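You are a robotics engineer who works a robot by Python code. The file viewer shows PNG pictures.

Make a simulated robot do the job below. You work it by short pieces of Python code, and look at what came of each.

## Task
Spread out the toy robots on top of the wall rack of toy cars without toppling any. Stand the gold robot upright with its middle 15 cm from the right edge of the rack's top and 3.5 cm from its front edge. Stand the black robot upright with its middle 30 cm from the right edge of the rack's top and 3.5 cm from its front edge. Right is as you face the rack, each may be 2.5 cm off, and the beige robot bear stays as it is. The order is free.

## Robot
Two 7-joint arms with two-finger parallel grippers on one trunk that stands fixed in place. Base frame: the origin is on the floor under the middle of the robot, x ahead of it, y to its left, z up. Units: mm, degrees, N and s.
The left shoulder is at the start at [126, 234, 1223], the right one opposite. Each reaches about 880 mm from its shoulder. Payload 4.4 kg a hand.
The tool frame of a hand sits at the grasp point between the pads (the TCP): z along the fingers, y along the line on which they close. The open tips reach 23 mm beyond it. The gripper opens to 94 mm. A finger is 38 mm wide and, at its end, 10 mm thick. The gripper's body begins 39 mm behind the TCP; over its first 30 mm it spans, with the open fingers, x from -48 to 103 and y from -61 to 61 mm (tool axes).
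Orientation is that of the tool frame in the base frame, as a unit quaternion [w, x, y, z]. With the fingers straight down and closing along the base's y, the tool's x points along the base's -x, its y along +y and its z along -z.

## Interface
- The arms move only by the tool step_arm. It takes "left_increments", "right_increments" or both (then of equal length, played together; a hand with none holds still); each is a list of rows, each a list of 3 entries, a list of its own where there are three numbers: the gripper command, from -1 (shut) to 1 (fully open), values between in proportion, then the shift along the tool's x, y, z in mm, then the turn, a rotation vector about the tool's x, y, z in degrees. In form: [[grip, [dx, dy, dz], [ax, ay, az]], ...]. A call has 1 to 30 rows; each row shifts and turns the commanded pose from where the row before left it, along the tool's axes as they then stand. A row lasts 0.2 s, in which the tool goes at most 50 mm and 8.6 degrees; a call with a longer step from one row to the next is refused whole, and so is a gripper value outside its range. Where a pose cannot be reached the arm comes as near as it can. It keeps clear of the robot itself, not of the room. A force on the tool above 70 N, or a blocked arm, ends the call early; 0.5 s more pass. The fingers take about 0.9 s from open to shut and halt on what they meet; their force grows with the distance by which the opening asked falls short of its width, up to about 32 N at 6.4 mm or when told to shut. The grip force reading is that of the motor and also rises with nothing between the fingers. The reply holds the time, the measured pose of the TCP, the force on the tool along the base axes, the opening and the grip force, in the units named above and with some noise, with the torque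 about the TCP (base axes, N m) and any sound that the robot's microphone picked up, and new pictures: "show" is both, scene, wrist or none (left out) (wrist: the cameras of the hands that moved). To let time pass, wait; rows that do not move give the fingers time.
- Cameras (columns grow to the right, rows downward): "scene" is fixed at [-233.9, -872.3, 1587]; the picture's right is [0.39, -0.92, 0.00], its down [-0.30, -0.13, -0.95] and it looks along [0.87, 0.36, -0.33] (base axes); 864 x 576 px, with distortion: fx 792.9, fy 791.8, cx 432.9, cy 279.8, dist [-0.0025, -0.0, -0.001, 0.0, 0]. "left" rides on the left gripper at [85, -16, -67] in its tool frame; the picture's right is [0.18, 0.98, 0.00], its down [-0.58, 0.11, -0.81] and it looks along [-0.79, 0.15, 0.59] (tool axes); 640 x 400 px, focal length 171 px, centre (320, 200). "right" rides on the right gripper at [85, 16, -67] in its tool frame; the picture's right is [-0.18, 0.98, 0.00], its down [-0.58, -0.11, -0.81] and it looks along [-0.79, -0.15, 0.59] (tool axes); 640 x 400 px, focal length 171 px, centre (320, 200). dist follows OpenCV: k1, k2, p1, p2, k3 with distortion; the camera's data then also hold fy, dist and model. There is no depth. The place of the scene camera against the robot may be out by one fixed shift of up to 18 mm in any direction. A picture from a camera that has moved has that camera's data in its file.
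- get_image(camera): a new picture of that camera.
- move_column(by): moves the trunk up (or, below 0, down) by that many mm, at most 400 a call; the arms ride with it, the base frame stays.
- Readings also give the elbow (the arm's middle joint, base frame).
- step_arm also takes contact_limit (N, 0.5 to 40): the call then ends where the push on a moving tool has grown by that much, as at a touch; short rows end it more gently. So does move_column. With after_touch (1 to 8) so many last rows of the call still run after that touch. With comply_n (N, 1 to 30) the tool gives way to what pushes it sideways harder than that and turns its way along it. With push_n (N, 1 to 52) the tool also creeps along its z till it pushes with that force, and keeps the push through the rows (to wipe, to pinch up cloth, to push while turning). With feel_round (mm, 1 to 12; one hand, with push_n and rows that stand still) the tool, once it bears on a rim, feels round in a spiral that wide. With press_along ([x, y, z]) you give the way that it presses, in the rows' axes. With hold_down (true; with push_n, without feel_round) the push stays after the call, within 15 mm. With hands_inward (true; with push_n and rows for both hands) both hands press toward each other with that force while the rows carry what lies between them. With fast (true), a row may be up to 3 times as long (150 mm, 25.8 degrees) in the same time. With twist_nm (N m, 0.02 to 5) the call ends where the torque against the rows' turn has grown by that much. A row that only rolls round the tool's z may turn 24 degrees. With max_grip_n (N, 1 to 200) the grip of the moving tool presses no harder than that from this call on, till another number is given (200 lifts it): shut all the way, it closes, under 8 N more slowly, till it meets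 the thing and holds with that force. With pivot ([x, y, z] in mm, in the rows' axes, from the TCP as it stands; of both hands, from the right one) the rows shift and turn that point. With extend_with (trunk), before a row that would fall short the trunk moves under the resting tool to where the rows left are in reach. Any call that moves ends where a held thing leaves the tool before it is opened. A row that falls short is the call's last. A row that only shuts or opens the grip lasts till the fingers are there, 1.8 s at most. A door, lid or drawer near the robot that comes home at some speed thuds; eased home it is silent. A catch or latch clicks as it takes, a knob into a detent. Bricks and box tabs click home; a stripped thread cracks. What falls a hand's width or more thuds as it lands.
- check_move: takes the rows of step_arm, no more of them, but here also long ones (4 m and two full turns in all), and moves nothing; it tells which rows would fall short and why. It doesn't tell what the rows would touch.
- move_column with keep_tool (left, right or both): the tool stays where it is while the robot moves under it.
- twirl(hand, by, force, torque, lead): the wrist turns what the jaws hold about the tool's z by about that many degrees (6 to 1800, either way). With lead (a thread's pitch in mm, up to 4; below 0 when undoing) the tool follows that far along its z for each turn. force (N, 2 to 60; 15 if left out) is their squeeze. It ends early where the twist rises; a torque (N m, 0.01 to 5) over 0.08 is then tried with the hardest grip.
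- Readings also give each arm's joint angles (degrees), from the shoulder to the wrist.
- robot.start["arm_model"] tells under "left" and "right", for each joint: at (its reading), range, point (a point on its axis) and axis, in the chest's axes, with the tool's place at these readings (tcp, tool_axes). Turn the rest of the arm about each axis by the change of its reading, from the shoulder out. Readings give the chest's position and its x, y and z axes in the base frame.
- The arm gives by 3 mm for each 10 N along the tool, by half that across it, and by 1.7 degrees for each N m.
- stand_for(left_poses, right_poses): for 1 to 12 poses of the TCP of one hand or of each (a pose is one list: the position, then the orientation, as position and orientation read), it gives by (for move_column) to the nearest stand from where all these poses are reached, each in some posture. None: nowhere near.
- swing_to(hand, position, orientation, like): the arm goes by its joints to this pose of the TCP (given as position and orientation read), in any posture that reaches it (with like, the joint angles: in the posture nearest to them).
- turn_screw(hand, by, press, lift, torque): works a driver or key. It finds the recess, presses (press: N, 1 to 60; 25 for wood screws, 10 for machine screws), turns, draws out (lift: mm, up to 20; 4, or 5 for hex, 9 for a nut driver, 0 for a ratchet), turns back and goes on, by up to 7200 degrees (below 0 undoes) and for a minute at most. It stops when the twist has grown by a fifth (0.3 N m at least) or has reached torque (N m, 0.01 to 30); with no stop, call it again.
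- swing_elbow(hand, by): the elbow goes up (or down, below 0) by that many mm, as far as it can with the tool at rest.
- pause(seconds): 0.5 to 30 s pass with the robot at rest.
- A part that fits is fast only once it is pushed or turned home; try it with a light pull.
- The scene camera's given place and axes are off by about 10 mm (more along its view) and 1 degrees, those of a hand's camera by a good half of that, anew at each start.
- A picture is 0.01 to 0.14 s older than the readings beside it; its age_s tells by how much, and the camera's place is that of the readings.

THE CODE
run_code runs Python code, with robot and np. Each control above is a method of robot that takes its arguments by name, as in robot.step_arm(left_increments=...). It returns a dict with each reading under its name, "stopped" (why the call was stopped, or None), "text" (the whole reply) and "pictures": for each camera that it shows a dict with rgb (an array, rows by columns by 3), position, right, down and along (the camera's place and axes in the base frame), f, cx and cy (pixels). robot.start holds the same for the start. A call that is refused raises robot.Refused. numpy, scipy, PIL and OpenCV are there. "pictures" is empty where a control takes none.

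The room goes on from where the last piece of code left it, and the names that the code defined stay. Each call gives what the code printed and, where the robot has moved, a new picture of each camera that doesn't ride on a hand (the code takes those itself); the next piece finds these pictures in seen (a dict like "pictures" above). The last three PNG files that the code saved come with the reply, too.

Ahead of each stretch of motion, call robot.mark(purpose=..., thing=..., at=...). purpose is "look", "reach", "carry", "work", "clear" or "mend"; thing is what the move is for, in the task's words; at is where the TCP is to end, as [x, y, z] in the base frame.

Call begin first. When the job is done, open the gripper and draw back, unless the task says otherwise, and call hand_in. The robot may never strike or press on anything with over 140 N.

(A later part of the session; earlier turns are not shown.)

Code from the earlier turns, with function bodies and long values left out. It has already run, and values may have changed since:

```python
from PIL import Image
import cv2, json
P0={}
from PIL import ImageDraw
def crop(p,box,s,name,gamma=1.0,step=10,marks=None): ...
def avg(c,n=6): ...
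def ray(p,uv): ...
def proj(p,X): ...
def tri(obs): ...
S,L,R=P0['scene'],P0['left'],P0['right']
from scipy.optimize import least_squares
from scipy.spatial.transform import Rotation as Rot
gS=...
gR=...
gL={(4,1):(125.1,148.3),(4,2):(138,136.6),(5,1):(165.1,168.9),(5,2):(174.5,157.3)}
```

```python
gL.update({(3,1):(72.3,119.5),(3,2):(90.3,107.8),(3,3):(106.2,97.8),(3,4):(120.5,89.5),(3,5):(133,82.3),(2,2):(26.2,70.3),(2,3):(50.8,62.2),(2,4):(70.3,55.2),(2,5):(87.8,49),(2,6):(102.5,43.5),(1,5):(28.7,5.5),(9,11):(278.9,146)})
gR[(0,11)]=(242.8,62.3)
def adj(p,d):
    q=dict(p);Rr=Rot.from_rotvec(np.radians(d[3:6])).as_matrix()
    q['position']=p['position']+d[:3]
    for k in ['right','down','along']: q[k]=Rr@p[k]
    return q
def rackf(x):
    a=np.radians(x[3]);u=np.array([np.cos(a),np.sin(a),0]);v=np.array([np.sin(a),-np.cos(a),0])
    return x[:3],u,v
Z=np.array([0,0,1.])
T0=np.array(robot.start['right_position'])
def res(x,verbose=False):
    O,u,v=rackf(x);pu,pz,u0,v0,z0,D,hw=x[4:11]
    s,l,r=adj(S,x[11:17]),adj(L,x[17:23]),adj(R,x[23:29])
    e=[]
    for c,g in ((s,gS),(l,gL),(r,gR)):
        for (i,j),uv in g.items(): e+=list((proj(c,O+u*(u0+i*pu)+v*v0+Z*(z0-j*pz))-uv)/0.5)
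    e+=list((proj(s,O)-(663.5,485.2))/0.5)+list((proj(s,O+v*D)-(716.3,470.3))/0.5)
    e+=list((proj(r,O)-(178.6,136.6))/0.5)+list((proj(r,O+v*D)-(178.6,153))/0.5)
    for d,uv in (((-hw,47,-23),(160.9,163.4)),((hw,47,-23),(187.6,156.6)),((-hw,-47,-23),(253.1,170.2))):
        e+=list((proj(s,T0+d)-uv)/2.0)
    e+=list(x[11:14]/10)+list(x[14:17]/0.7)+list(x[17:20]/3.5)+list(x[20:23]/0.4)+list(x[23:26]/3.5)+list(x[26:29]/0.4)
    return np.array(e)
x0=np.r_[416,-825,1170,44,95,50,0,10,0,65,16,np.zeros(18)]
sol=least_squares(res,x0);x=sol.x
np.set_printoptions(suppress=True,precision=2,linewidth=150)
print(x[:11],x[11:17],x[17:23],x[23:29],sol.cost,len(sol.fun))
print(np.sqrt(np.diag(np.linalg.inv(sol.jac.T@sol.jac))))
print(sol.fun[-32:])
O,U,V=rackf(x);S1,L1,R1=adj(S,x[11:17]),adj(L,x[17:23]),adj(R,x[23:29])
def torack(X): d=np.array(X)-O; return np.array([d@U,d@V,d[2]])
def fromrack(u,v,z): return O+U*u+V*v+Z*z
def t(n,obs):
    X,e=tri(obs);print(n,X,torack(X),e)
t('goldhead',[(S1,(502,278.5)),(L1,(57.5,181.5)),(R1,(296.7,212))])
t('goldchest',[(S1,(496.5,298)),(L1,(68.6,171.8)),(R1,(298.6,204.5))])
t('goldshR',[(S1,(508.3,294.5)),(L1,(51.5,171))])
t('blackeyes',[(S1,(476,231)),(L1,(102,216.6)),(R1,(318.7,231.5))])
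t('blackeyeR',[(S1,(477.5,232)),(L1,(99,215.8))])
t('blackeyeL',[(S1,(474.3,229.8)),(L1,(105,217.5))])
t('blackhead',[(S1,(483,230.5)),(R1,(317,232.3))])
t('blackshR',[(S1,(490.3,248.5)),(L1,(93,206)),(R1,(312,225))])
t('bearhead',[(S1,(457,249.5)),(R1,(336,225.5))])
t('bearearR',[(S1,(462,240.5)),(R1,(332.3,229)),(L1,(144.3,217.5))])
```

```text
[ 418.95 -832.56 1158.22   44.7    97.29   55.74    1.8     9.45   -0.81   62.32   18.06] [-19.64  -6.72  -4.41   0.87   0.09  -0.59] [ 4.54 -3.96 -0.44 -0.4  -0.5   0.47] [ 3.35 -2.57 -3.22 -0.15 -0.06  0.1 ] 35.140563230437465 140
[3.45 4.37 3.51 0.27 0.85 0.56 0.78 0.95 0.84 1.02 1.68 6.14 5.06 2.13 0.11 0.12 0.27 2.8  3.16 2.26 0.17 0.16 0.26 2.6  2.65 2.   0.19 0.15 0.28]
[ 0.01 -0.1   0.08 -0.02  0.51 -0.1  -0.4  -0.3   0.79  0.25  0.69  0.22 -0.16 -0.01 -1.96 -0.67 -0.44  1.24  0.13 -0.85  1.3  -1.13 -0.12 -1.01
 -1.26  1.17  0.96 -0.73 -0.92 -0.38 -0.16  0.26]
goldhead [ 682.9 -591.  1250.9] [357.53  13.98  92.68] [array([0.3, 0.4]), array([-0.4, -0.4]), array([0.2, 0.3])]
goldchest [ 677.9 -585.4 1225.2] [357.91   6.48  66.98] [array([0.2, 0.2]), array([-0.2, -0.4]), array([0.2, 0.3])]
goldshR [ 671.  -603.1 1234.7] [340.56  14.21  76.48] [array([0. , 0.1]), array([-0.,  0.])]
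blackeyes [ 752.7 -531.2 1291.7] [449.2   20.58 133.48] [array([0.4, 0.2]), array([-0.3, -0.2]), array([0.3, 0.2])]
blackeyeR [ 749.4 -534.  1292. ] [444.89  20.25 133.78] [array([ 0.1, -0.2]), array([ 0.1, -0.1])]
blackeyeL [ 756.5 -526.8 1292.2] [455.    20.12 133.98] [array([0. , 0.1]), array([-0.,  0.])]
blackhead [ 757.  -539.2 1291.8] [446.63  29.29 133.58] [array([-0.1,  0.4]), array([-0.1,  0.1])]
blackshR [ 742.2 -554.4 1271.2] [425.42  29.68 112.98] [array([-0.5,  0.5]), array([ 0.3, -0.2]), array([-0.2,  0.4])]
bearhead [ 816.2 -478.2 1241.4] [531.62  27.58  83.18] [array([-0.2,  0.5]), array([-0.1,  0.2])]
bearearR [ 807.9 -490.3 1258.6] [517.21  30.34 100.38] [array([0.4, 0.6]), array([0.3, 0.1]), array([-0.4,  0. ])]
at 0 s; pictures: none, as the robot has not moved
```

```python
def q2R(q): return Rot.from_quat([q[1],q[2],q[3],q[0]])
def R2q(r): q=r.as_quat(); return [float(q[3]),float(q[0]),float(q[1]),float(q[2])]
def ori(tilt,yaw=0):
    t=np.radians(tilt); z=V*np.cos(t)-Z*np.sin(t); y=U; xx=np.cross(y,z)
    return Rot.from_rotvec(Z*np.radians(yaw))*Rot.from_matrix(np.c_[xx,y,z])
def g(w): return float(np.clip(w/47-1,-1,1))
def rows_from(p0,r0,poses):
    rows=[];p,r=np.array(p0,float),r0
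    for (pp,rr,gg) in poses:
        rows.append([float(gg),[float(a) for a in r.inv().apply(pp-p)],[float(a) for a in np.degrees((r.inv()*rr).as_rotvec())]])
        p,r=pp,rr
    return rows
def ease(n,k=0.7):
    s=np.arange(1,n+1)/n; return (1-k)*s+k*(3*s*s-2*s**3)
def line(p0,r0,g0,p1,r1,g1,n,k=0.7):
    rv=(r0.inv()*r1).as_rotvec()
    return [(np.array(p0)+(np.array(p1)-p0)*s, r0*Rot.from_rotvec(rv*s), g0+(g1-g0)*s) for s in ease(n,k)]
r0=q2R(robot.start['right_orientation'])
for tl in (25,35,45):
    r1=ori(tl);G=fromrack(357.5,3,70);pre=G-r1.apply([0,0,85])
    poses=line(T0,r0,1,pre,r1,g(66),14)
    for w in [(357.5,3,70),(357.5,3,90),(150,24,90),(150,24,70),(150,-60,130),(450,-60,160),(450,20,105),(450,20,125),(300,24,125),(300,24,105),(300,-100,190)]:
        poses.append((fromrack(*w),r1,g(66)))
    c=robot.check_move(right_increments=rows_from(T0,r0,poses));print(tl,c)
```

```text
25 {'stopped': None, 'text': 'every row is in reach', 'every row is in reach': '', 'pictures': {}}
35 {'stopped': None, 'text': 'every row is in reach', 'every row is in reach': '', 'pictures': {}}
45 {'stopped': None, 'text': 'every row is in reach', 'every row is in reach': '', 'pictures': {}}
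at 0 s; pictures: scene
```

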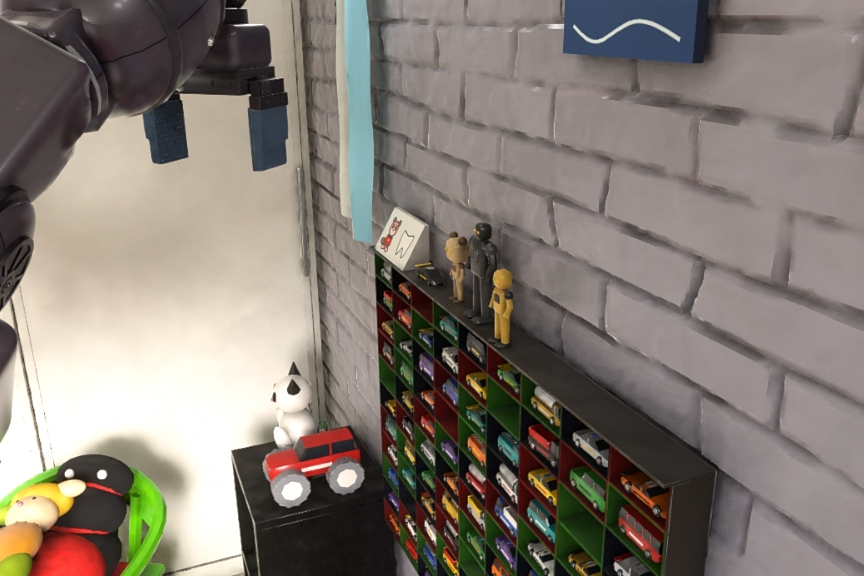

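```python
RG=ori(30)
G=fromrack(357.5,3,69);pre=G-RG.apply([0,0,70])
print(np.linalg.norm(pre-T0),np.degrees((r0.inv()*RG).magnitude()))
robot.mark(purpose="reach",thing="gold robot",at=[float(a) for a in G])
rows=rows_from(T0,r0,line(T0,r0,1,pre,RG,g(66),13))
r=robot.step_arm(right_increments=rows);print(r['text'])
cmd=(pre,RG)
RA=avg('right');SA=avg('scene');LA=avg('left');stA=r
Image.fromarray(RA['rgb'][::-1,::-1]).resize((1280,800),Image.BICUBIC).save('a.png')
```

```text
396.5613938581159 73.9357150475112
t: 3.1
left_position: [382.1, -62.9, 1429.3]
left_orientation: [0.0, 0.0, 1.0, -0.002]
left_contact_force: [-0.2, 0.5, -0.8]
left_ft_torque: [0.03, -0.01, 0.01]
left_grip_width: 93.9
left_finger_force: 0.1
left_joint angles: [130.3, 33.7, -48.0, 93.8, -53.4, 114.5, -74.7]
left_elbow: [438.2, 238.3, 1429.7]
right_position: [630.6, -538.7, 1261.8]
right_orientation: [0.463, 0.333, 0.799, -0.189]
right_contact_force: [0.2, 0.2, -0.4]
right_ft_torque: [0.0, 0.03, -0.02]
right_grip_width: 66.2
right_finger_force: 0.0
right_joint angles: [-8.1, 133.7, 12.6, 103.2, 63.5, -56.7, 94.2]
right_elbow: [205.5, -511.5, 1437.0]
right joints allow a turn about the tool's z of: [80.0, -270.0]
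trunk travel left (down, up): [-205.0, 184.0]
chest position: [82.0, -0.4, 1197.7]
chest axes: [[0.9794, 0.0001, -0.2021], [-0.0001, 1.0, 0.0004], [0.2021, -0.0004, 0.9794]]
at 3 s; pictures: scene, a.png
```

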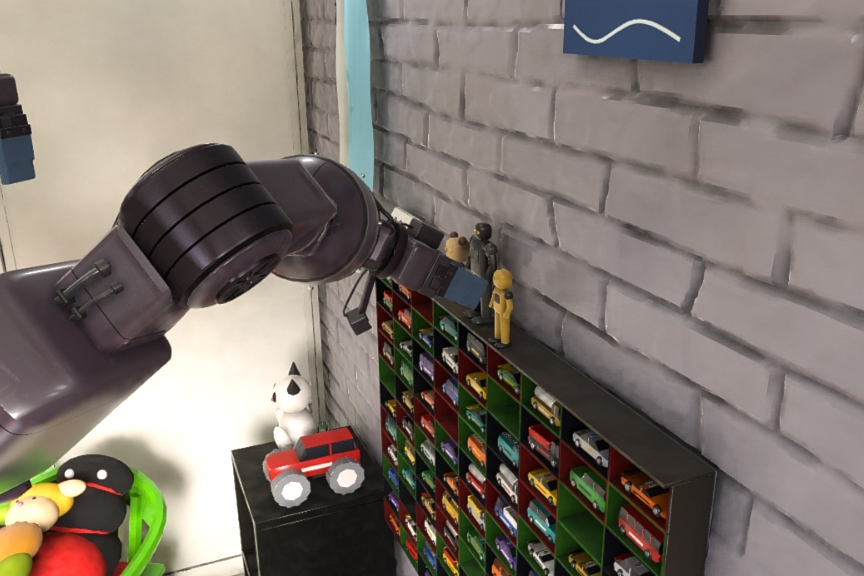

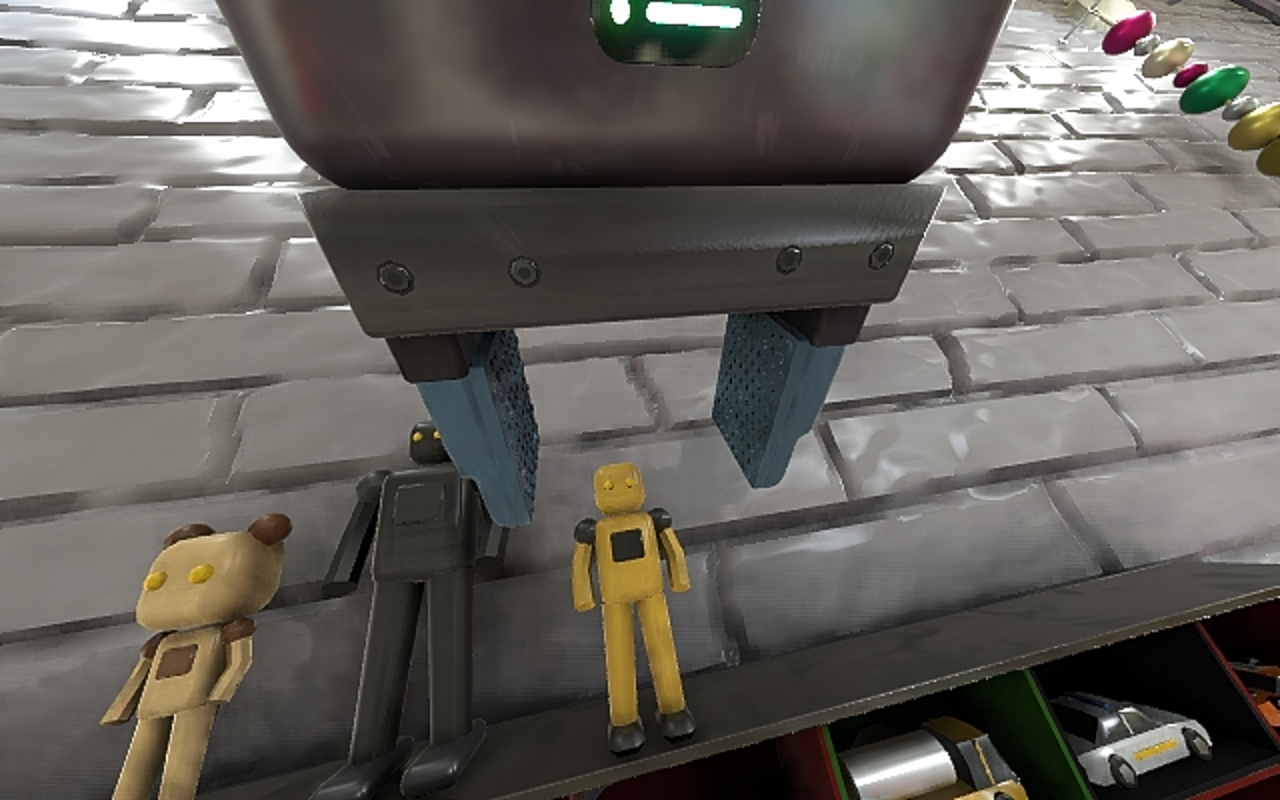

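```python
crop(RA,(270,10,400,190),7,'a.png',0.7)
crop(RA,(370,0,600,200),6,'b.png',0.6)
crop(RA,(0,0,260,130),5,'c.png',0.6)
print({k:v for k,v in RA.items() if k!='rgb'},pre,R2q(RG))
```

```text
{'position': array([ 571.1, -457. , 1223.1]), 'right': array([0.76, 0.63, 0.16]), 'down': array([-0.37,  0.21,  0.91]), 'along': array([ 0.53, -0.75,  0.39]), 'f': 170.7, 'cx': 320.0, 'cy': 200.0, 'age_s': 0.03} [ 632.51 -540.13 1262.22] [0.4614429897797417, 0.3334832852623948, 0.7992427030949988, -0.1925366645164844]
at 3 s; pictures: a.png, b.png, c.png
```

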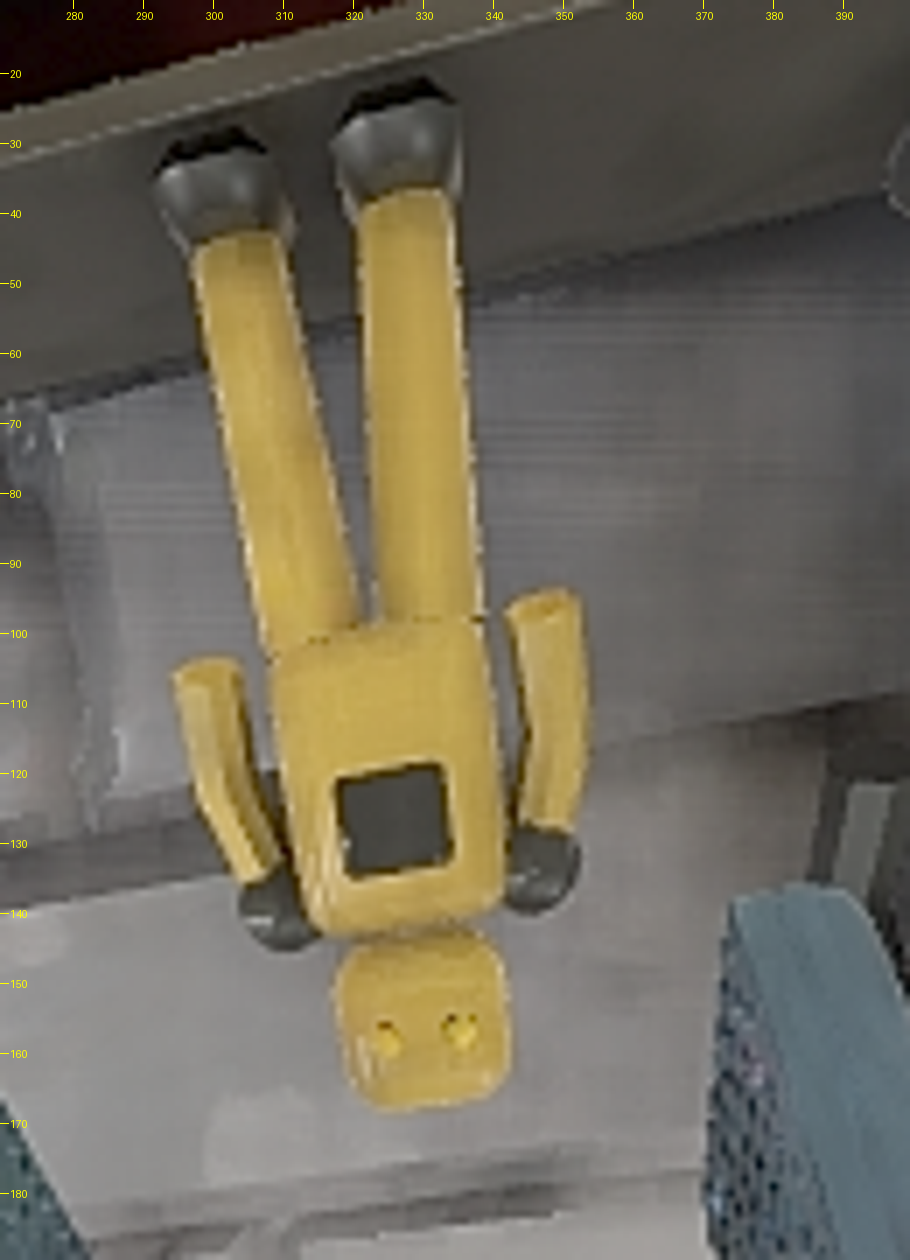

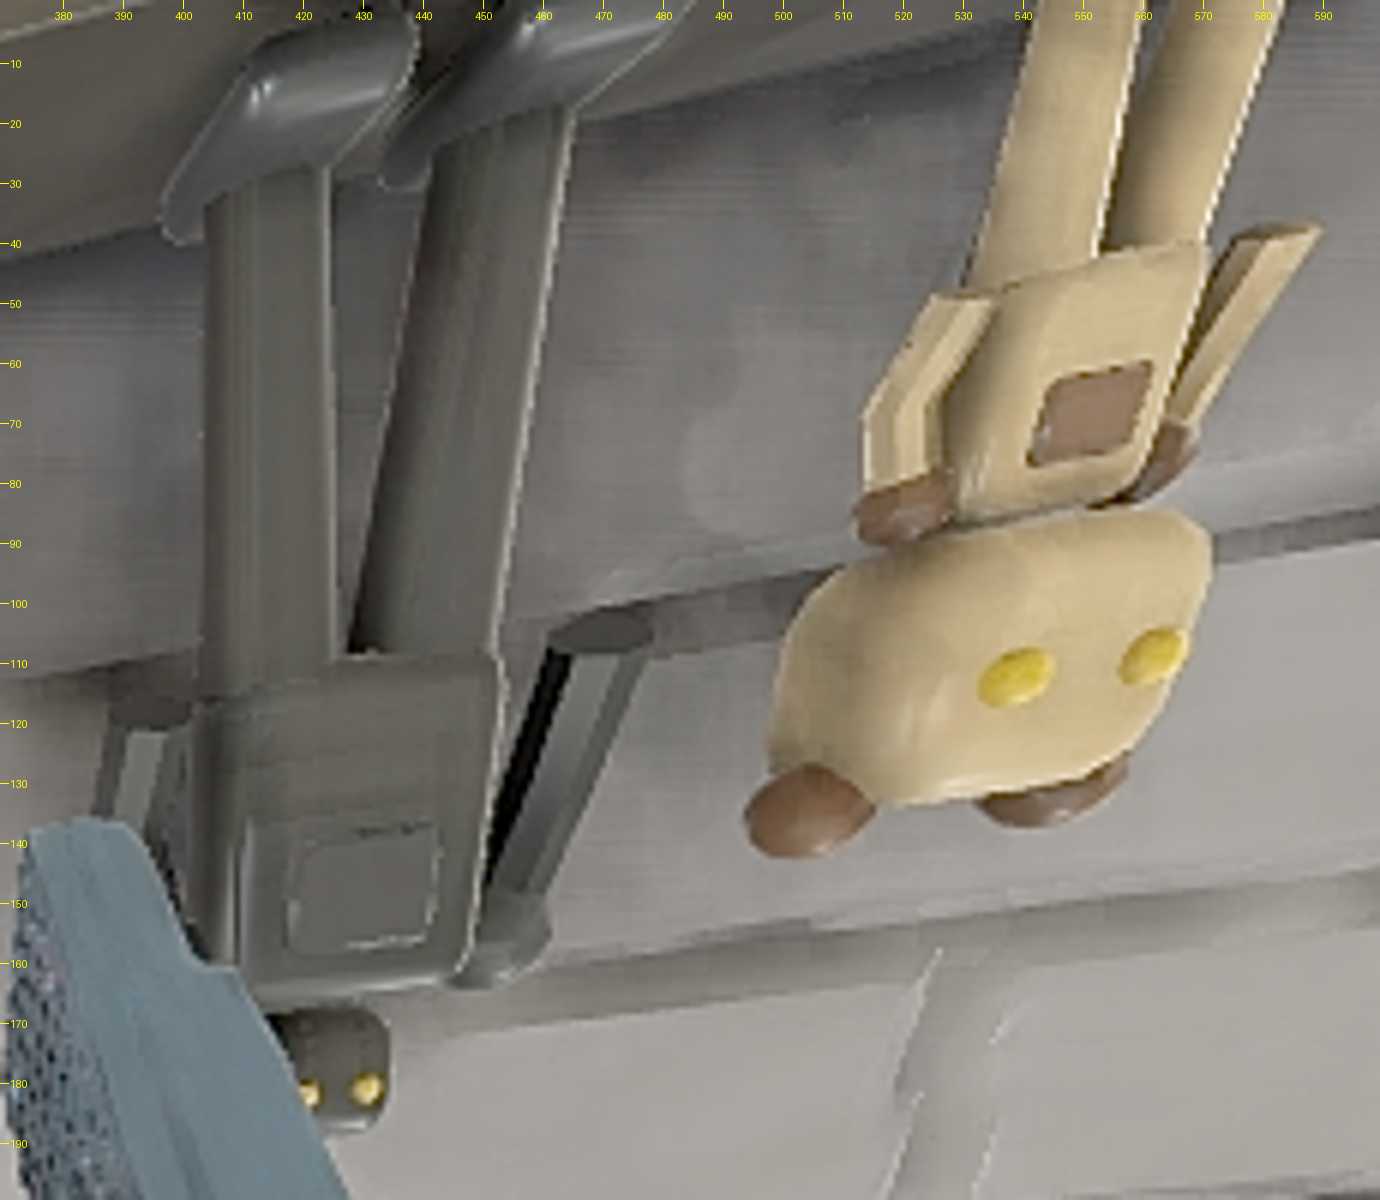

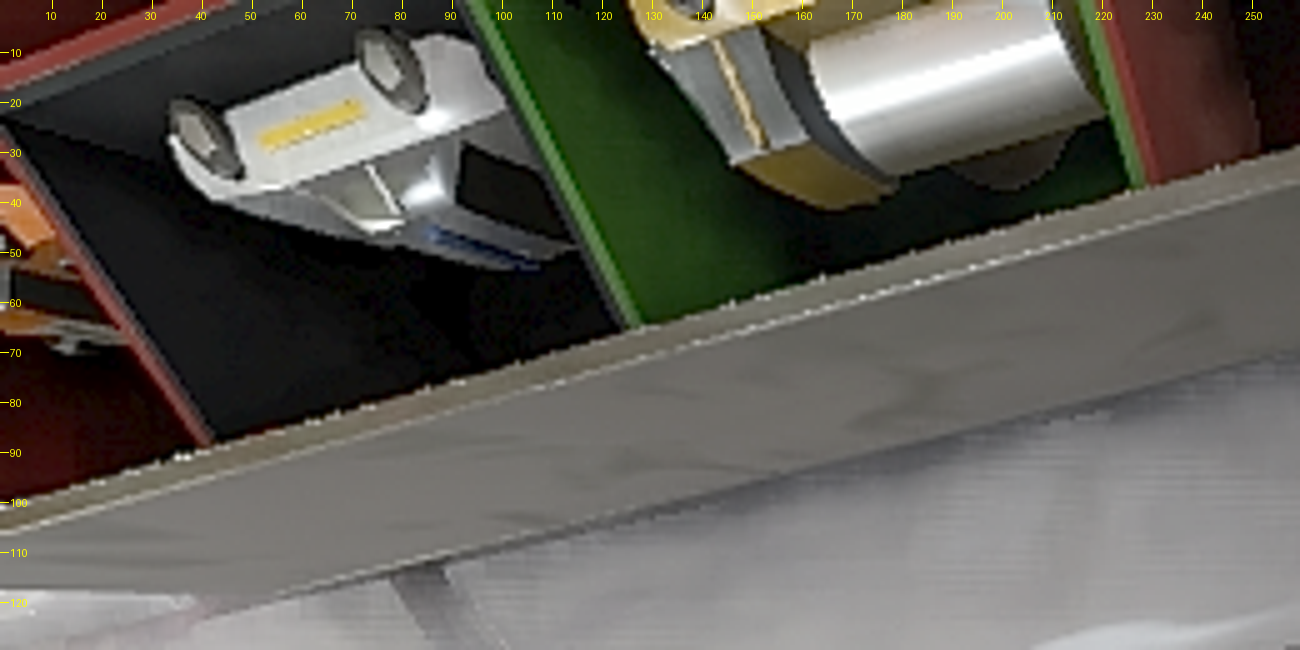

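```python
crop(RA,(200,120,450,260),6,'a.png',0.7)
crop(SA,(410,230,530,355),9,'b.png',0.7)
crop(R,(170,120,500,260),5,'c.png',0.7)
```

```text
at 3 s; pictures: a.png, b.png, c.png
```

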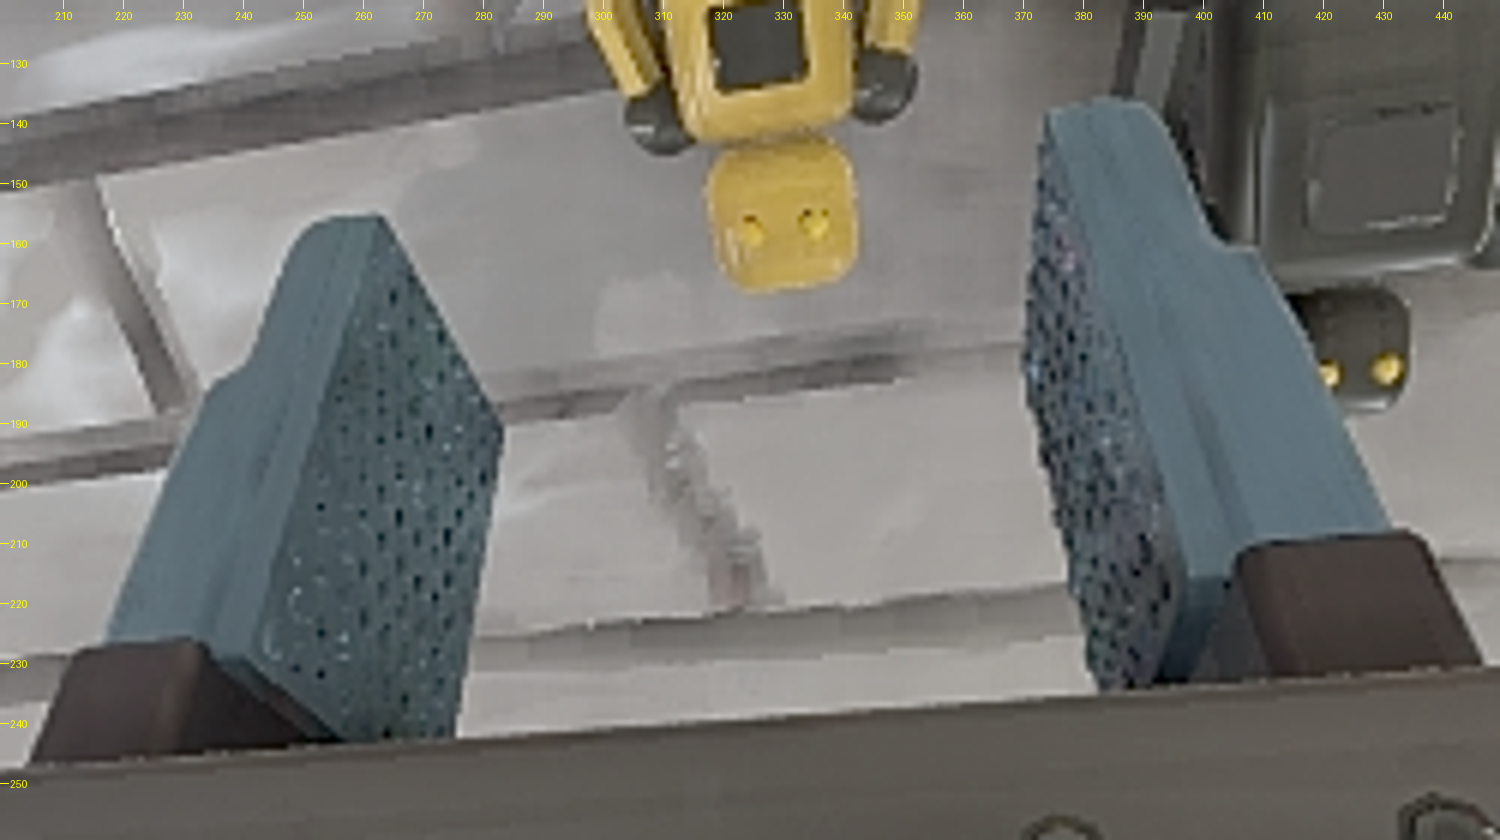

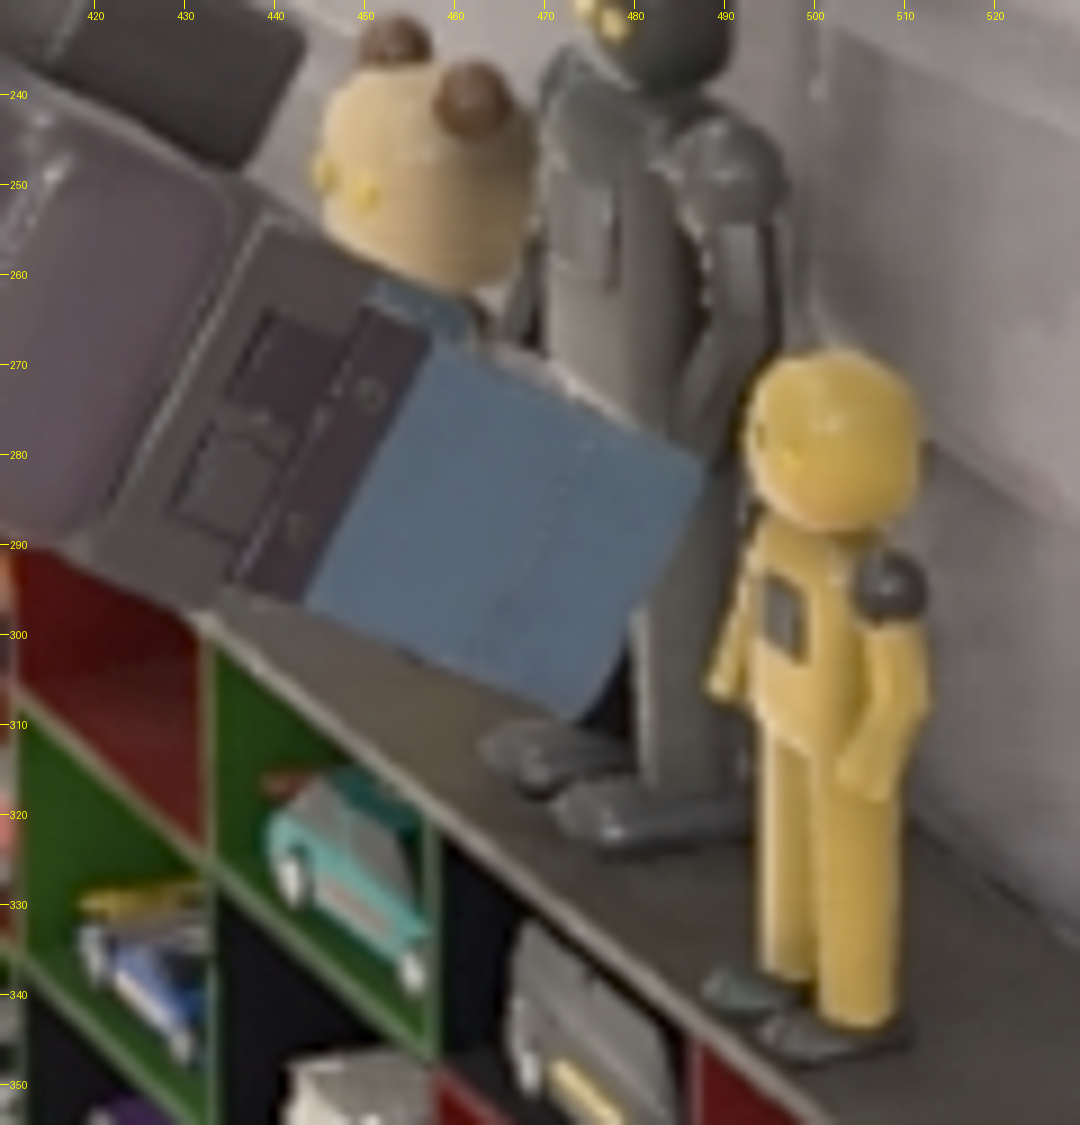

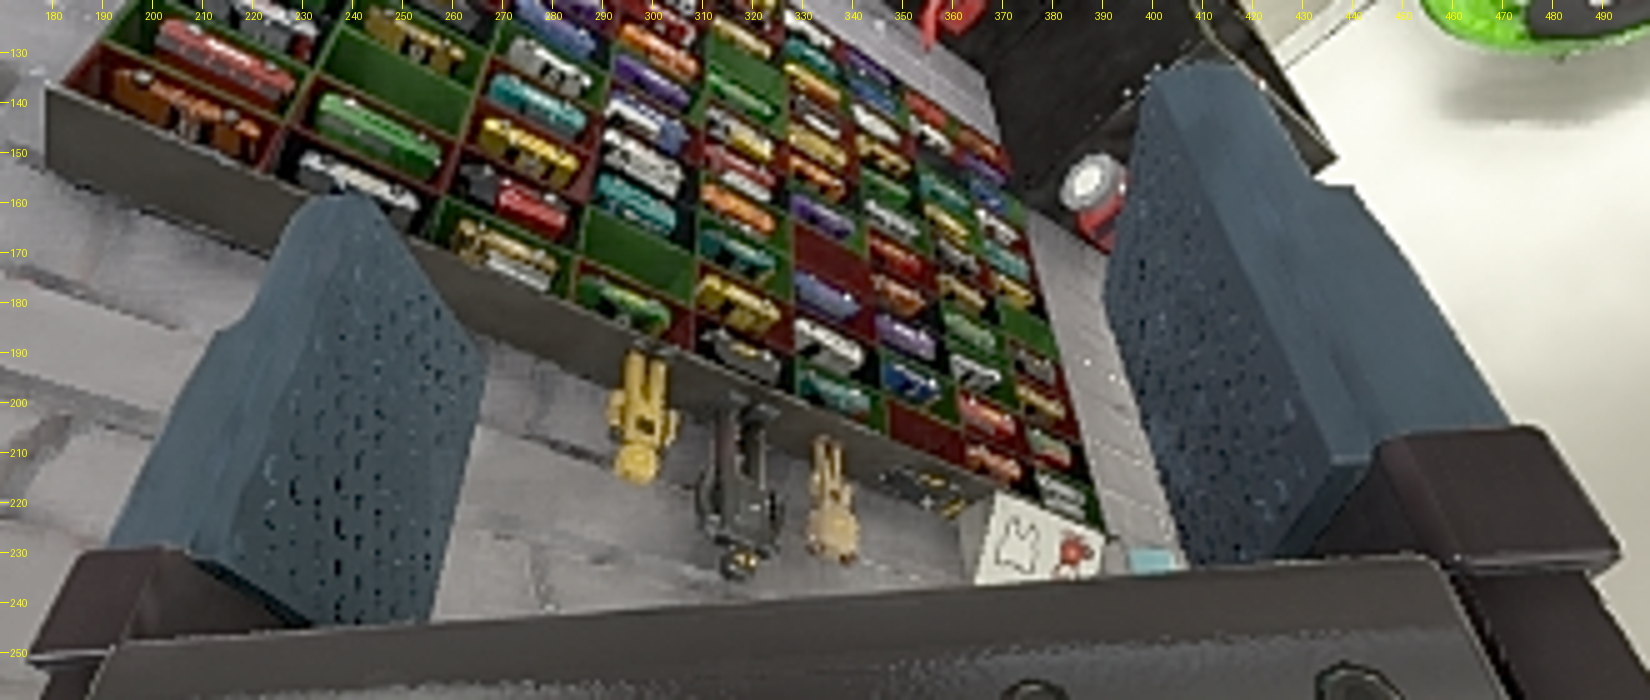

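```python
def adjc(p,d):
    M=np.c_[p['right'],p['down'],p['along']]
    return adj(p,np.r_[M@d[:3],M@d[3:6]])
TA=np.array(stA['right_position']);QA=q2R(stA['right_orientation'])
feat={'gchest':{'S':(496.5,298),'L':(68.6,171.8),'R':(298.6,204.5),'A':(325.9,126.9)},
'gshR':{'S':(508.3,294.5),'L':(51.5,171),'A':(309.6,139.8)},
'ghead':{'S':(502,278.5),'L':(57.5,181.5),'R':(296.7,212),'A':(330,155.2)},
'beyeR':{'S':(477.5,232),'L':(99,215.8),'A':(420.5,181.7)},
'beyeL':{'S':(474.3,229.8),'L':(105,217.5),'A':(430.7,180.8)},
'earR':{'S':(462,240.5),'R':(332.3,229),'L':(144.3,217.5),'A':(504.3,134.8)},
'eyeR':{'S':(450.2,251.2),'A':(538.8,112.3),'L':(153.8,212.7)},
'eyeL':{'S':(445.4,248.6),'A':(561.8,109)}}
def linedist(c,A,B,uv):
    o,d=ray(c,uv);n=np.cross(A-o,B-o);n/=np.linalg.norm(n)
    l=np.array([n@c['right'],n@c['down'],n@c['along']])
    return (l[0]*(uv[0]-c['cx'])+l[1]*(uv[1]-c['cy'])+l[2]*c['f'])/np.hypot(l[0],l[1])
def cams(x): return {'S':adj(S,x[11:17]),'L':adjc(L,x[17:23]),'R':adjc(R,x[23:29]),'A':adjc(RA,x[23:29])}
def res2(x):
    O,u,v=rackf(x);pu,pz,u0,v0,z0,D,hw=x[4:11];tz=x[29]
    C=cams(x);s,l,r,a=C['S'],C['L'],C['R'],C['A']
    e=[]
    for c,g_ in ((s,gS),(l,gL),(r,gR)):
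        for (i,j),uv in g_.items(): e+=list((proj(c,O+u*(u0+i*pu)+v*v0+Z*(z0-j*pz))-uv)/0.5)
    e+=list((proj(s,O)-(663.5,485.2))/0.5)+list((proj(s,O+v*D)-(716.3,470.3))/0.5)
    e+=list((proj(r,O)-(178.6,136.6))/0.5)+list((proj(r,O+v*D)-(178.6,153))/0.5)
    for k,(n,ob) in enumerate(feat.items()):
        for c,uv in ob.items(): e+=list((proj(C[c],x[30+3*k:33+3*k])-uv)/0.6)
    for uv in ((0,105.7),(259.5,35),(356,10.2)): e.append(linedist(a,O,O+u*500,uv)/0.7)
    for uv in ((49.5,120.5),(239.5,72.9),(369.5,44.2)): e.append(linedist(a,O+v*D,O+v*D+u*500,uv)/0.7)
    for i,uv in ((1,(40.9,88.1)),(2,(125.9,64.5)),(2,(94.5,0)),(3,(228.7,36.5))):
        A=O+u*(u0+i*pu)+v*v0;e.append(linedist(a,A,A-Z*50,uv)/0.7)
    for d,uv in (((-hw,47,-tz),(160.9,163.4)),((hw,47,-tz),(187.6,156.6)),((-hw,-47,-tz),(253.1,170.2))):
        e+=list((proj(s,T0+d)-uv)/1.5)
    for d,uv in (((-hw,-37,tz),(487.9,280.9)),((hw,-41,tz),(473,309.7))):
        e+=list((proj(s,TA+QA.apply(d))-uv)/1.5)
    for d,uv in (((hw,-33.1,tz),(262.8,155.3)),((-hw,-33.1,tz),(283.3,190.3)),((hw,33.1,tz),(374,137.5)),((-hw,33.1,tz),(369.8,179.5))):
        e+=list((proj(a,TA+QA.apply(d))-uv)/1.2)
    for d,uv in (((hw,-47.1,tz),(242.5,158.7)),((-hw,-47.1,tz),(266.7,191.5)),((hw,47.1,tz),(399,134)),((-hw,47.1,tz),(390.3,177.5))):
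        e+=list((proj(r,T0+r0.apply(d))-uv)/1.2)
    e+=[(tz-23)/1]+list(x[11:14]/12)+list(x[14:17]/0.7)+list(x[17:20]/3.5)+list(x[20:23]/0.4)+list(x[23:26]/3.5)+list(x[26:29]/0.4)
    return np.array(e)
x1=np.r_[x[:17],np.zeros(12),23]
C=cams(x1)
for n,ob in feat.items(): x1=np.r_[x1,tri([(C[c],uv) for c,uv in ob.items()])[0]]
sol=least_squares(res2,x1);x2=sol.x
print(x2[:11],x2[11:17],x2[17:23],x2[23:30],sol.cost,len(sol.fun))
print(np.sqrt(np.diag(np.linalg.inv(sol.jac.T@sol.jac)))[:33]);print(sol.fun[-105:])
O,U,V=rackf(x2);C=cams(x2);dR=x2[23:29];dS=x2[11:17];dL=x2[17:23]
for k,n in enumerate(feat): print(n,torack(x2[30+3*k:33+3*k]))
print('TCP',torack(TA))
def onv(c,uv,v): 
    o,d=ray(c,uv);return torack(o+d*((O+V*v-o)@V)/(d@V))
def onz(c,uv,z):
    o,d=ray(c,uv);return torack(o+d*(O[2]+z-o[2])/d[2])
def onu(c,uv,u): 
    o,d=ray(c,uv);return torack(o+d*((O+U*u-o)@U)/(d@U))
t('goldhandR',[(C['A'],(299,105)),(C['S'],(505.5,316.5))])
t('goldhandL',[(C['A'],(347,95.5)),(C['S'],(490.5,305.7))])
t('blackhandR',[(C['A'],(394,118)),(C['S'],(487,280))])
t('blackhandL',[(C['A'],(469.5,104.5)),(C['S'],(467.5,267))])
for uv in [(294,106),(298,124),(303.5,140),(352.3,96),(353.5,113),(352.3,133)]: print(uv,onv(C['A'],uv,13))
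for uv in [(299,28.5),(326,21.3)]: print('toe',onz(C['A'],uv,0))
```

```text
[ 421.26 -829.37 1161.32   44.83   96.82   55.47    2.63   10.49   -2.2    62.21   17.82] [-13.49  -3.8   -3.92   0.78   0.09  -0.5 ] [-5.25  2.02  4.49 -0.49  0.19 -0.83] [-0.42 -0.19  6.36 -0.26  0.11 -0.3  21.79] 56.77932550441378 223
[0.87 1.04 0.67 0.12 0.23 0.16 0.67 0.77 0.61 0.67 0.35 1.76 2.18 1.45 0.08 0.08 0.12 2.21 2.09 2.02 0.12 0.18 0.15 0.35 0.77 0.62 0.09 0.08 0.07
 0.76 0.88 0.91 0.65]
[-0.31 -0.36  0.45  0.59  0.04 -0.22  0.09  0.32  0.29  0.18 -0.1   0.29  0.07  0.2  -0.27 -0.31  0.64  0.69  0.1  -0.04  0.18 -0.04  0.21 -0.34
  0.01  0.18  0.4   0.39 -0.36 -0.03  0.4   0.22 -0.35  0.48  1.16  0.22  0.54  0.51 -0.47  0.06 -0.05  0.04 -0.05  0.05  0.22 -0.08  0.28  0.28
  0.11  0.16  0.03 -0.86  0.87  1.63 -1.61  1.55 -0.57  0.25  1.25 -0.54  0.5   0.08  0.35  0.07 -0.29 -0.11 -2.23  1.3  -0.23 -0.06  0.54 -1.75
  0.26 -0.7   0.02 -0.84  0.57 -0.03  1.2   0.21  0.66  1.06 -1.32  1.04 -1.38  0.6  -1.21 -1.12 -0.32 -0.33  1.11  0.13 -0.71 -1.5   0.58  1.28
 -1.22  0.47 -2.07 -0.12 -0.05  1.82 -0.64  0.28 -0.76]
gchest [357.25   7.    65.8 ]
gshR [339.85  15.02  74.75]
ghead [357.05  14.55  91.32]
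beyeR [443.54  20.91 131.67]
beyeL [453.36  20.93 132.02]
earR [517.3   30.74  98.74]
eyeR [526.09  15.78  82.17]
eyeL [540.27  14.5   82.31]
TCP [353.39 -58.56 100.48]
goldhandR [ 667.4 -598.8 1207.3] [337.12  10.    45.98] [array([0.3, 0.6]), array([0. , 0.4])]
goldhandL [ 695.3 -569.4 1207.9] [377.63   8.82  46.58] [array([0.5, 1.3]), array([0.1, 0.8])]
blackhandR [ 734.4 -551.3 1230.2] [418.12  23.55  68.88] [array([0.2, 0.4]), array([0.1, 0.3])]
blackhandL [ 777.5 -507.7 1230.4] [479.43  23.02  69.08] [array([0.7, 1.2]), array([0.4, 0.8])]
(294, 106) [331.88  13.    45.13]
(298, 124) [332.33  13.    59.64]
(303.5, 140) [334.57  13.    73.78]
(352.3, 96) [381.78  13.    46.2 ]
(353.5, 113) [381.74  13.    58.88]
(352.3, 133) [379.42  13.    74.65]
toe [347.9    4.34   0.  ]
toe [367.1    4.35   0.  ]
at 3 s; pictures: none, as the robot has not moved
```

```python
off=r0.inv().apply(R['position']-T0);print(off,QA.inv().apply(RA['position']-TA))
def fl(a): return [float(b) for b in a]
def rep(r):
    p=np.array(r['right_position']);q=q2R(r['right_orientation'])
    print('t',r['t'],'stopped',r['stopped'],'rack',torack(p),'rot err',np.degrees((RG.inv()*q).as_rotvec()),'w',r['right_grip_width'],'f',r['right_finger_force'],'F',r['right_contact_force'],r['right_ft_torque'],'elbow',r['right_elbow'],{k:v for k,v in r.items() if 'sound' in k or 'heard' in k or 'mean' in k})
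RG=ori(30)
G=fromrack(357.1,5,61)
r=robot.step_arm(right_increments=rows_from(*cmd,line(*cmd,g(66),G,RG,g(66),6)));cmd=(G,RG);rep(r);stB=r
RB=avg('right');SB=avg('scene')
Image.fromarray(RB['rgb'][::-1,::-1]).resize((1280,800),Image.BICUBIC).save('a.png')
crop(SB,(420,205,570,365),7,'b.png',0.7)
```

```text
[ 86.04  15.76 -68.16] [ 83.49  15.38 -67.12]
t 4.8 stopped None rack [357.32   3.02  60.08] rot err [-0.1   0.04  0.08] w 66.2 f 0.0 F [0.1, 0.0, -0.1] [-0.05, -0.02, 0.01] elbow [250.4, -507.5, 1412.5] {}
at 5 s; pictures: scene, a.png, b.png
```

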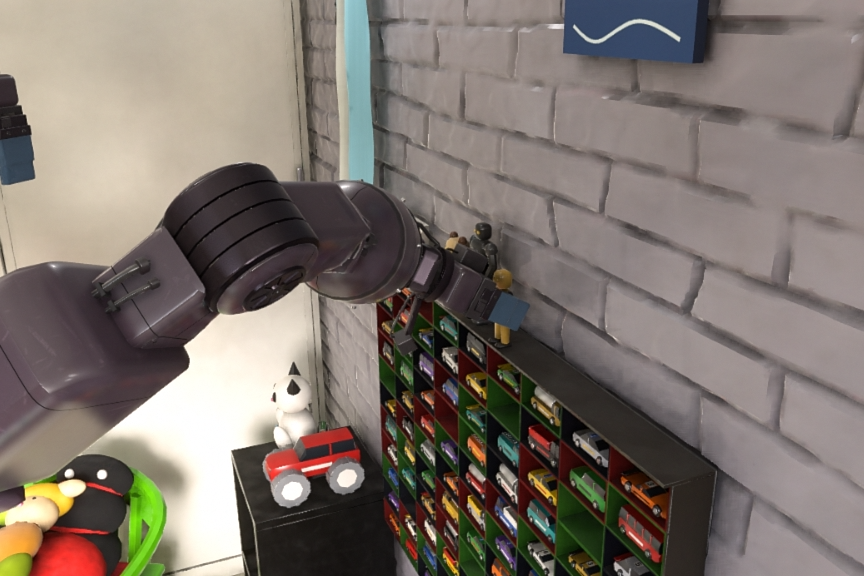

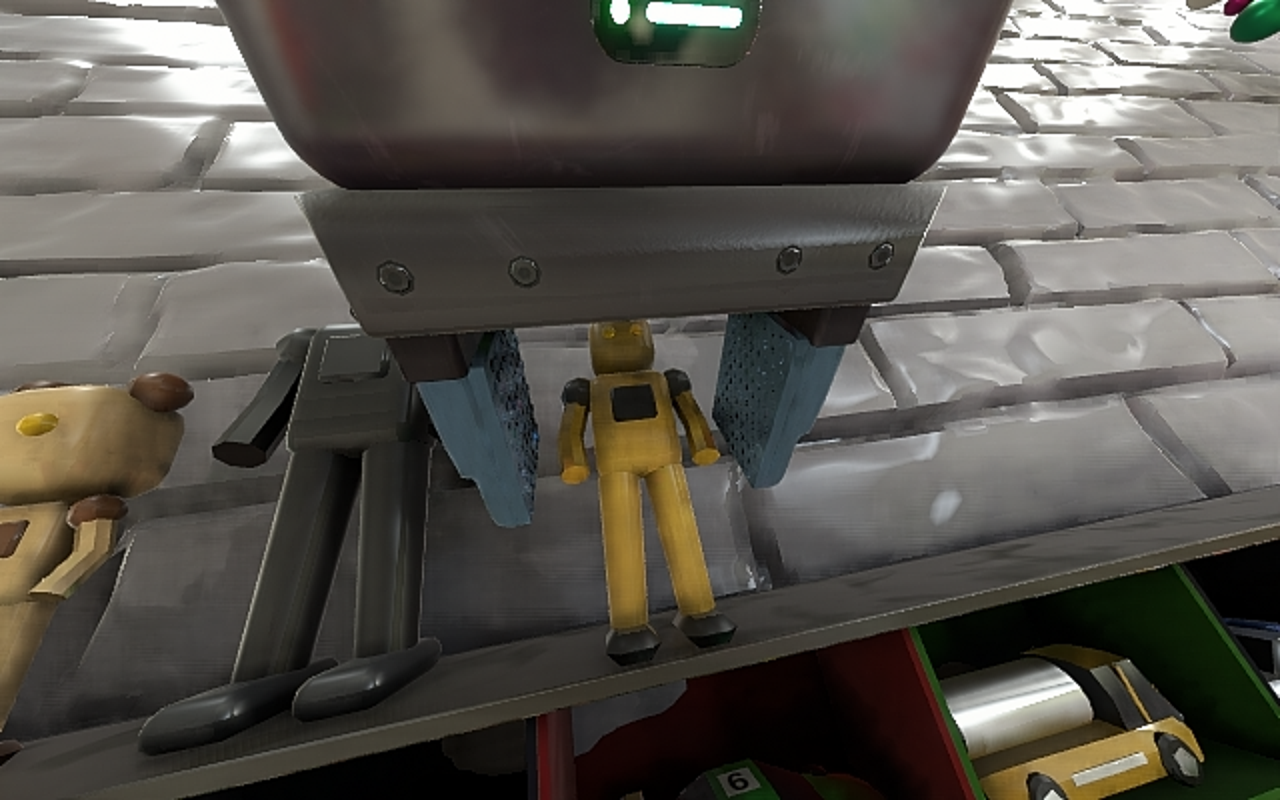

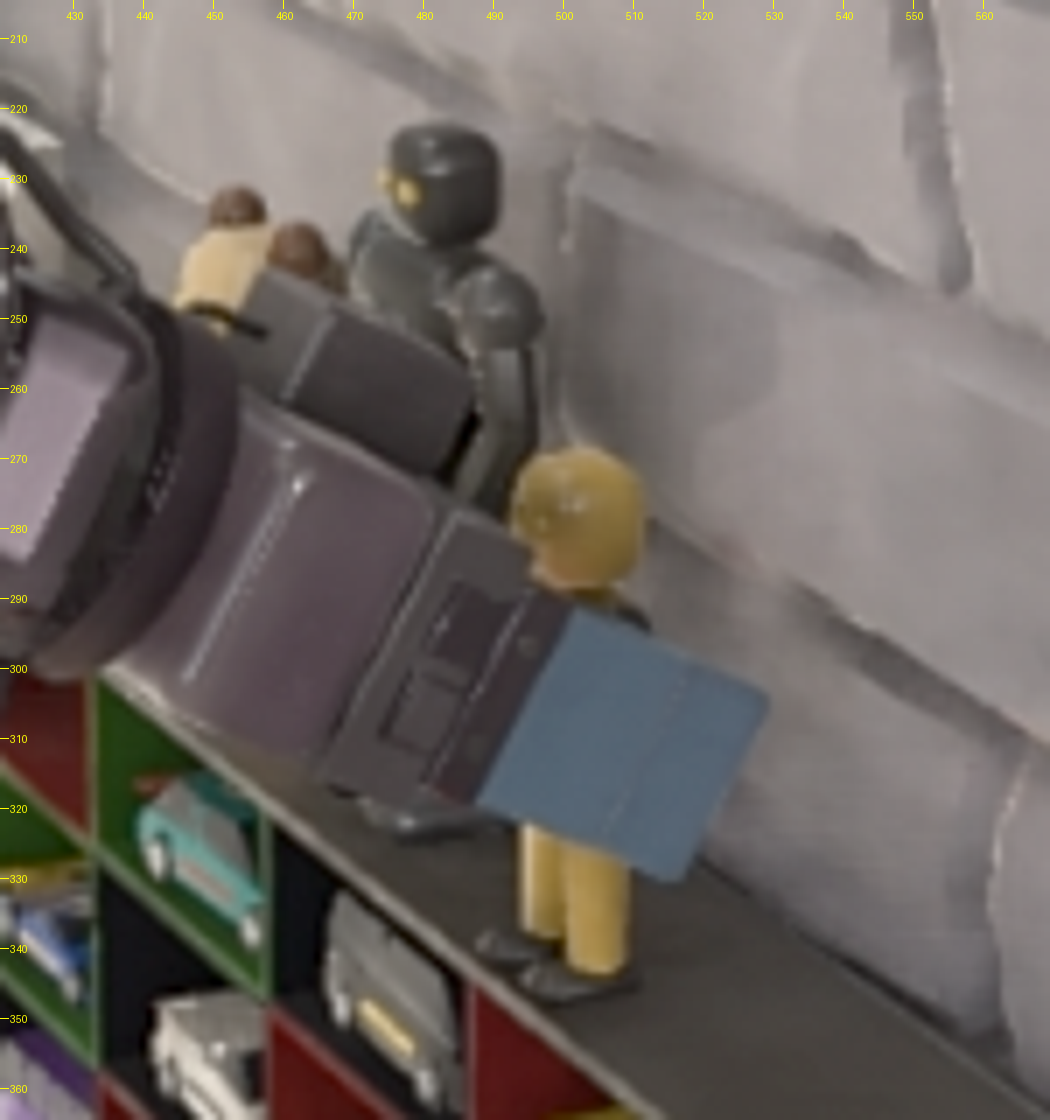

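```python
TB=np.array(stB['right_position']);QB=q2R(stB['right_orientation'])
print(QB.inv().apply(RB['position']-TB))
for P_,Q_ in ((R,r0),(RA,QA),(RB,QB)): print(Q_.inv().apply(np.array([P_['right'],P_['down'],P_['along']])).round(4).tolist())
CB=adjc(RB,dR)
for n,a,b in (('handR',(299,105),(286.2,170.7)),('handL',(347,95.5),(351.7,161.2)),('chest',(325.9,126.9),(639-316.8,399-201))):
    X,e=tri([(C['A'],a),(CB,b)]);print(n,torack(X),QB.inv().apply(X-TB),e)
for d,uv in (((17.8,-33.1,21.8),(262.8,155.3)),((-17.8,-33.1,21.8),(283.3,190.3)),((17.8,33.1,21.8),(374,137.5)),((-17.8,33.1,21.8),(369.8,179.5))): print(proj(CB,TB+QB.apply(d))-uv)
crop(RB,(240,50,420,250),6,'a.png',0.7)
```

```text
[ 82.79  15.11 -67.01]
[[-0.1858, 0.9826, -0.003], [-0.5804, -0.1123, -0.8065], [-0.7928, -0.1482, 0.5912]]
[[-0.1842, 0.9828, 0.0032], [-0.5812, -0.1062, -0.8067], [-0.7926, -0.1505, 0.591]]
[[-0.1843, 0.9829, 0.0002], [-0.5812, -0.1088, -0.8065], [-0.7926, -0.1487, 0.5913]]
handR [337.4    8.73  45.68] [  9.58 -19.96  12.12] [array([0.2, 0.1]), array([-0.3, -0.1])]
handL [377.14   9.18  45.58] [ 9.5  19.78 12.63] [array([-0.3,  0.1]), array([ 0.4, -0. ])]
chest [356.98   7.9   65.88] [-7.46 -0.33  1.32] [array([-0.3, -0. ]), array([0.4, 0. ])]
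[ 0.07 -2.71]
[-0.05 -1.17]
[ 0.15 -2.05]
[ 0.76 -0.67]
at 5 s; pictures: a.png
```

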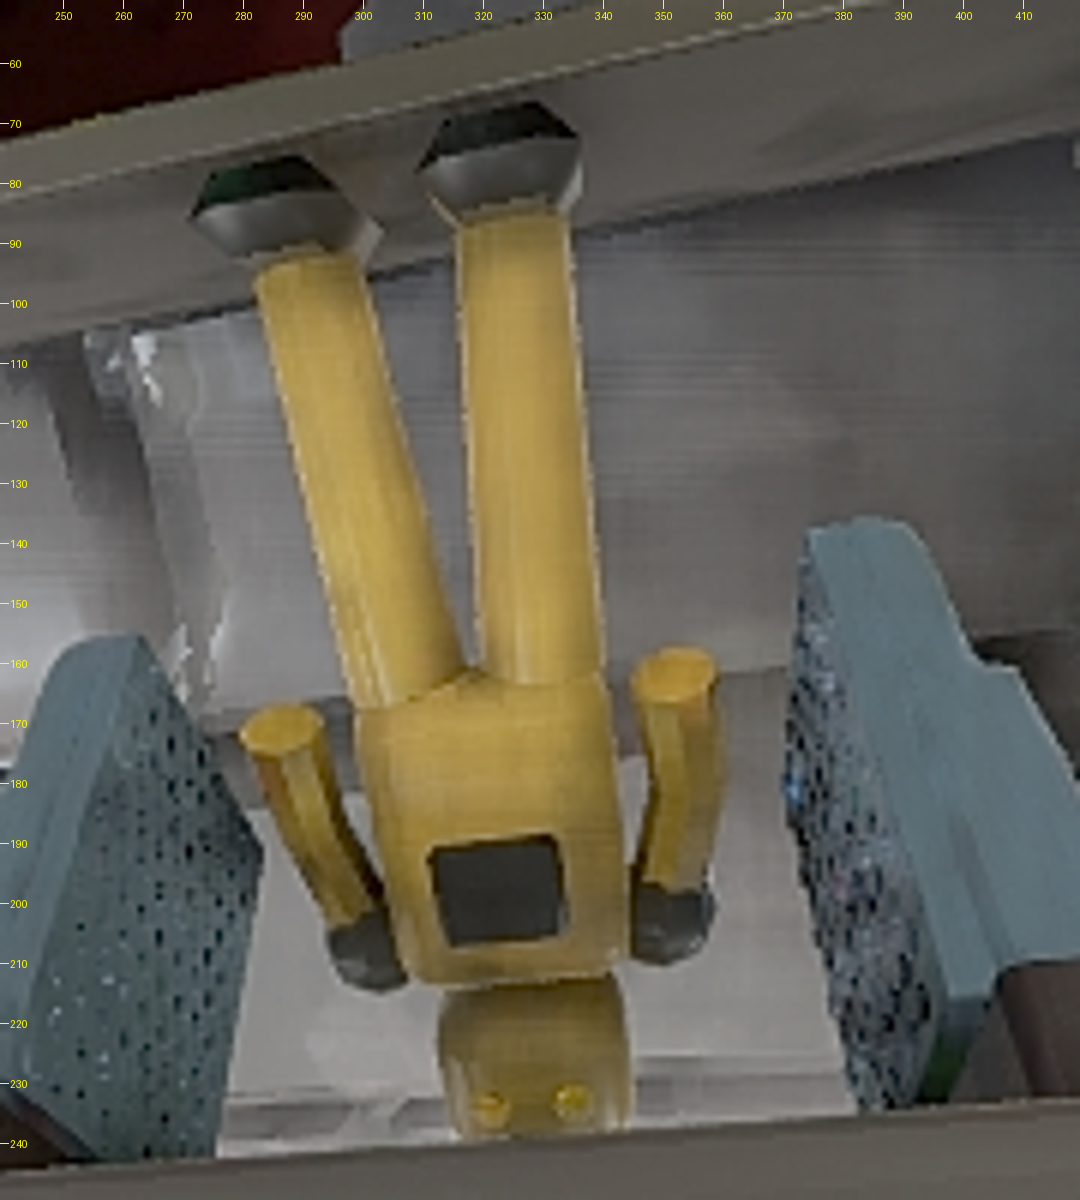

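```python
r=robot.step_arm(right_increments=[[-1,[0,0,0],[0,0,0]]],max_grip_n=7.5);rep(r);stC=r
RC=avg('right',3)
crop(RC,(240,50,420,250),6,'a.png',0.7)
```

```text
t 6.5 stopped None rack [357.68   3.65  60.28] rot err [-0.1   0.04  0.08] w 47.4 f 5.1 F [0.3, 0.9, -0.2] [-0.01, 0.01, 0.02] elbow [250.4, -507.5, 1412.5] {'left_mean force': [0.06, 0.01, -0.13], 'right_mean force': [0.01, 0.02, -0.11]}
at 7 s; pictures: scene, a.png
```

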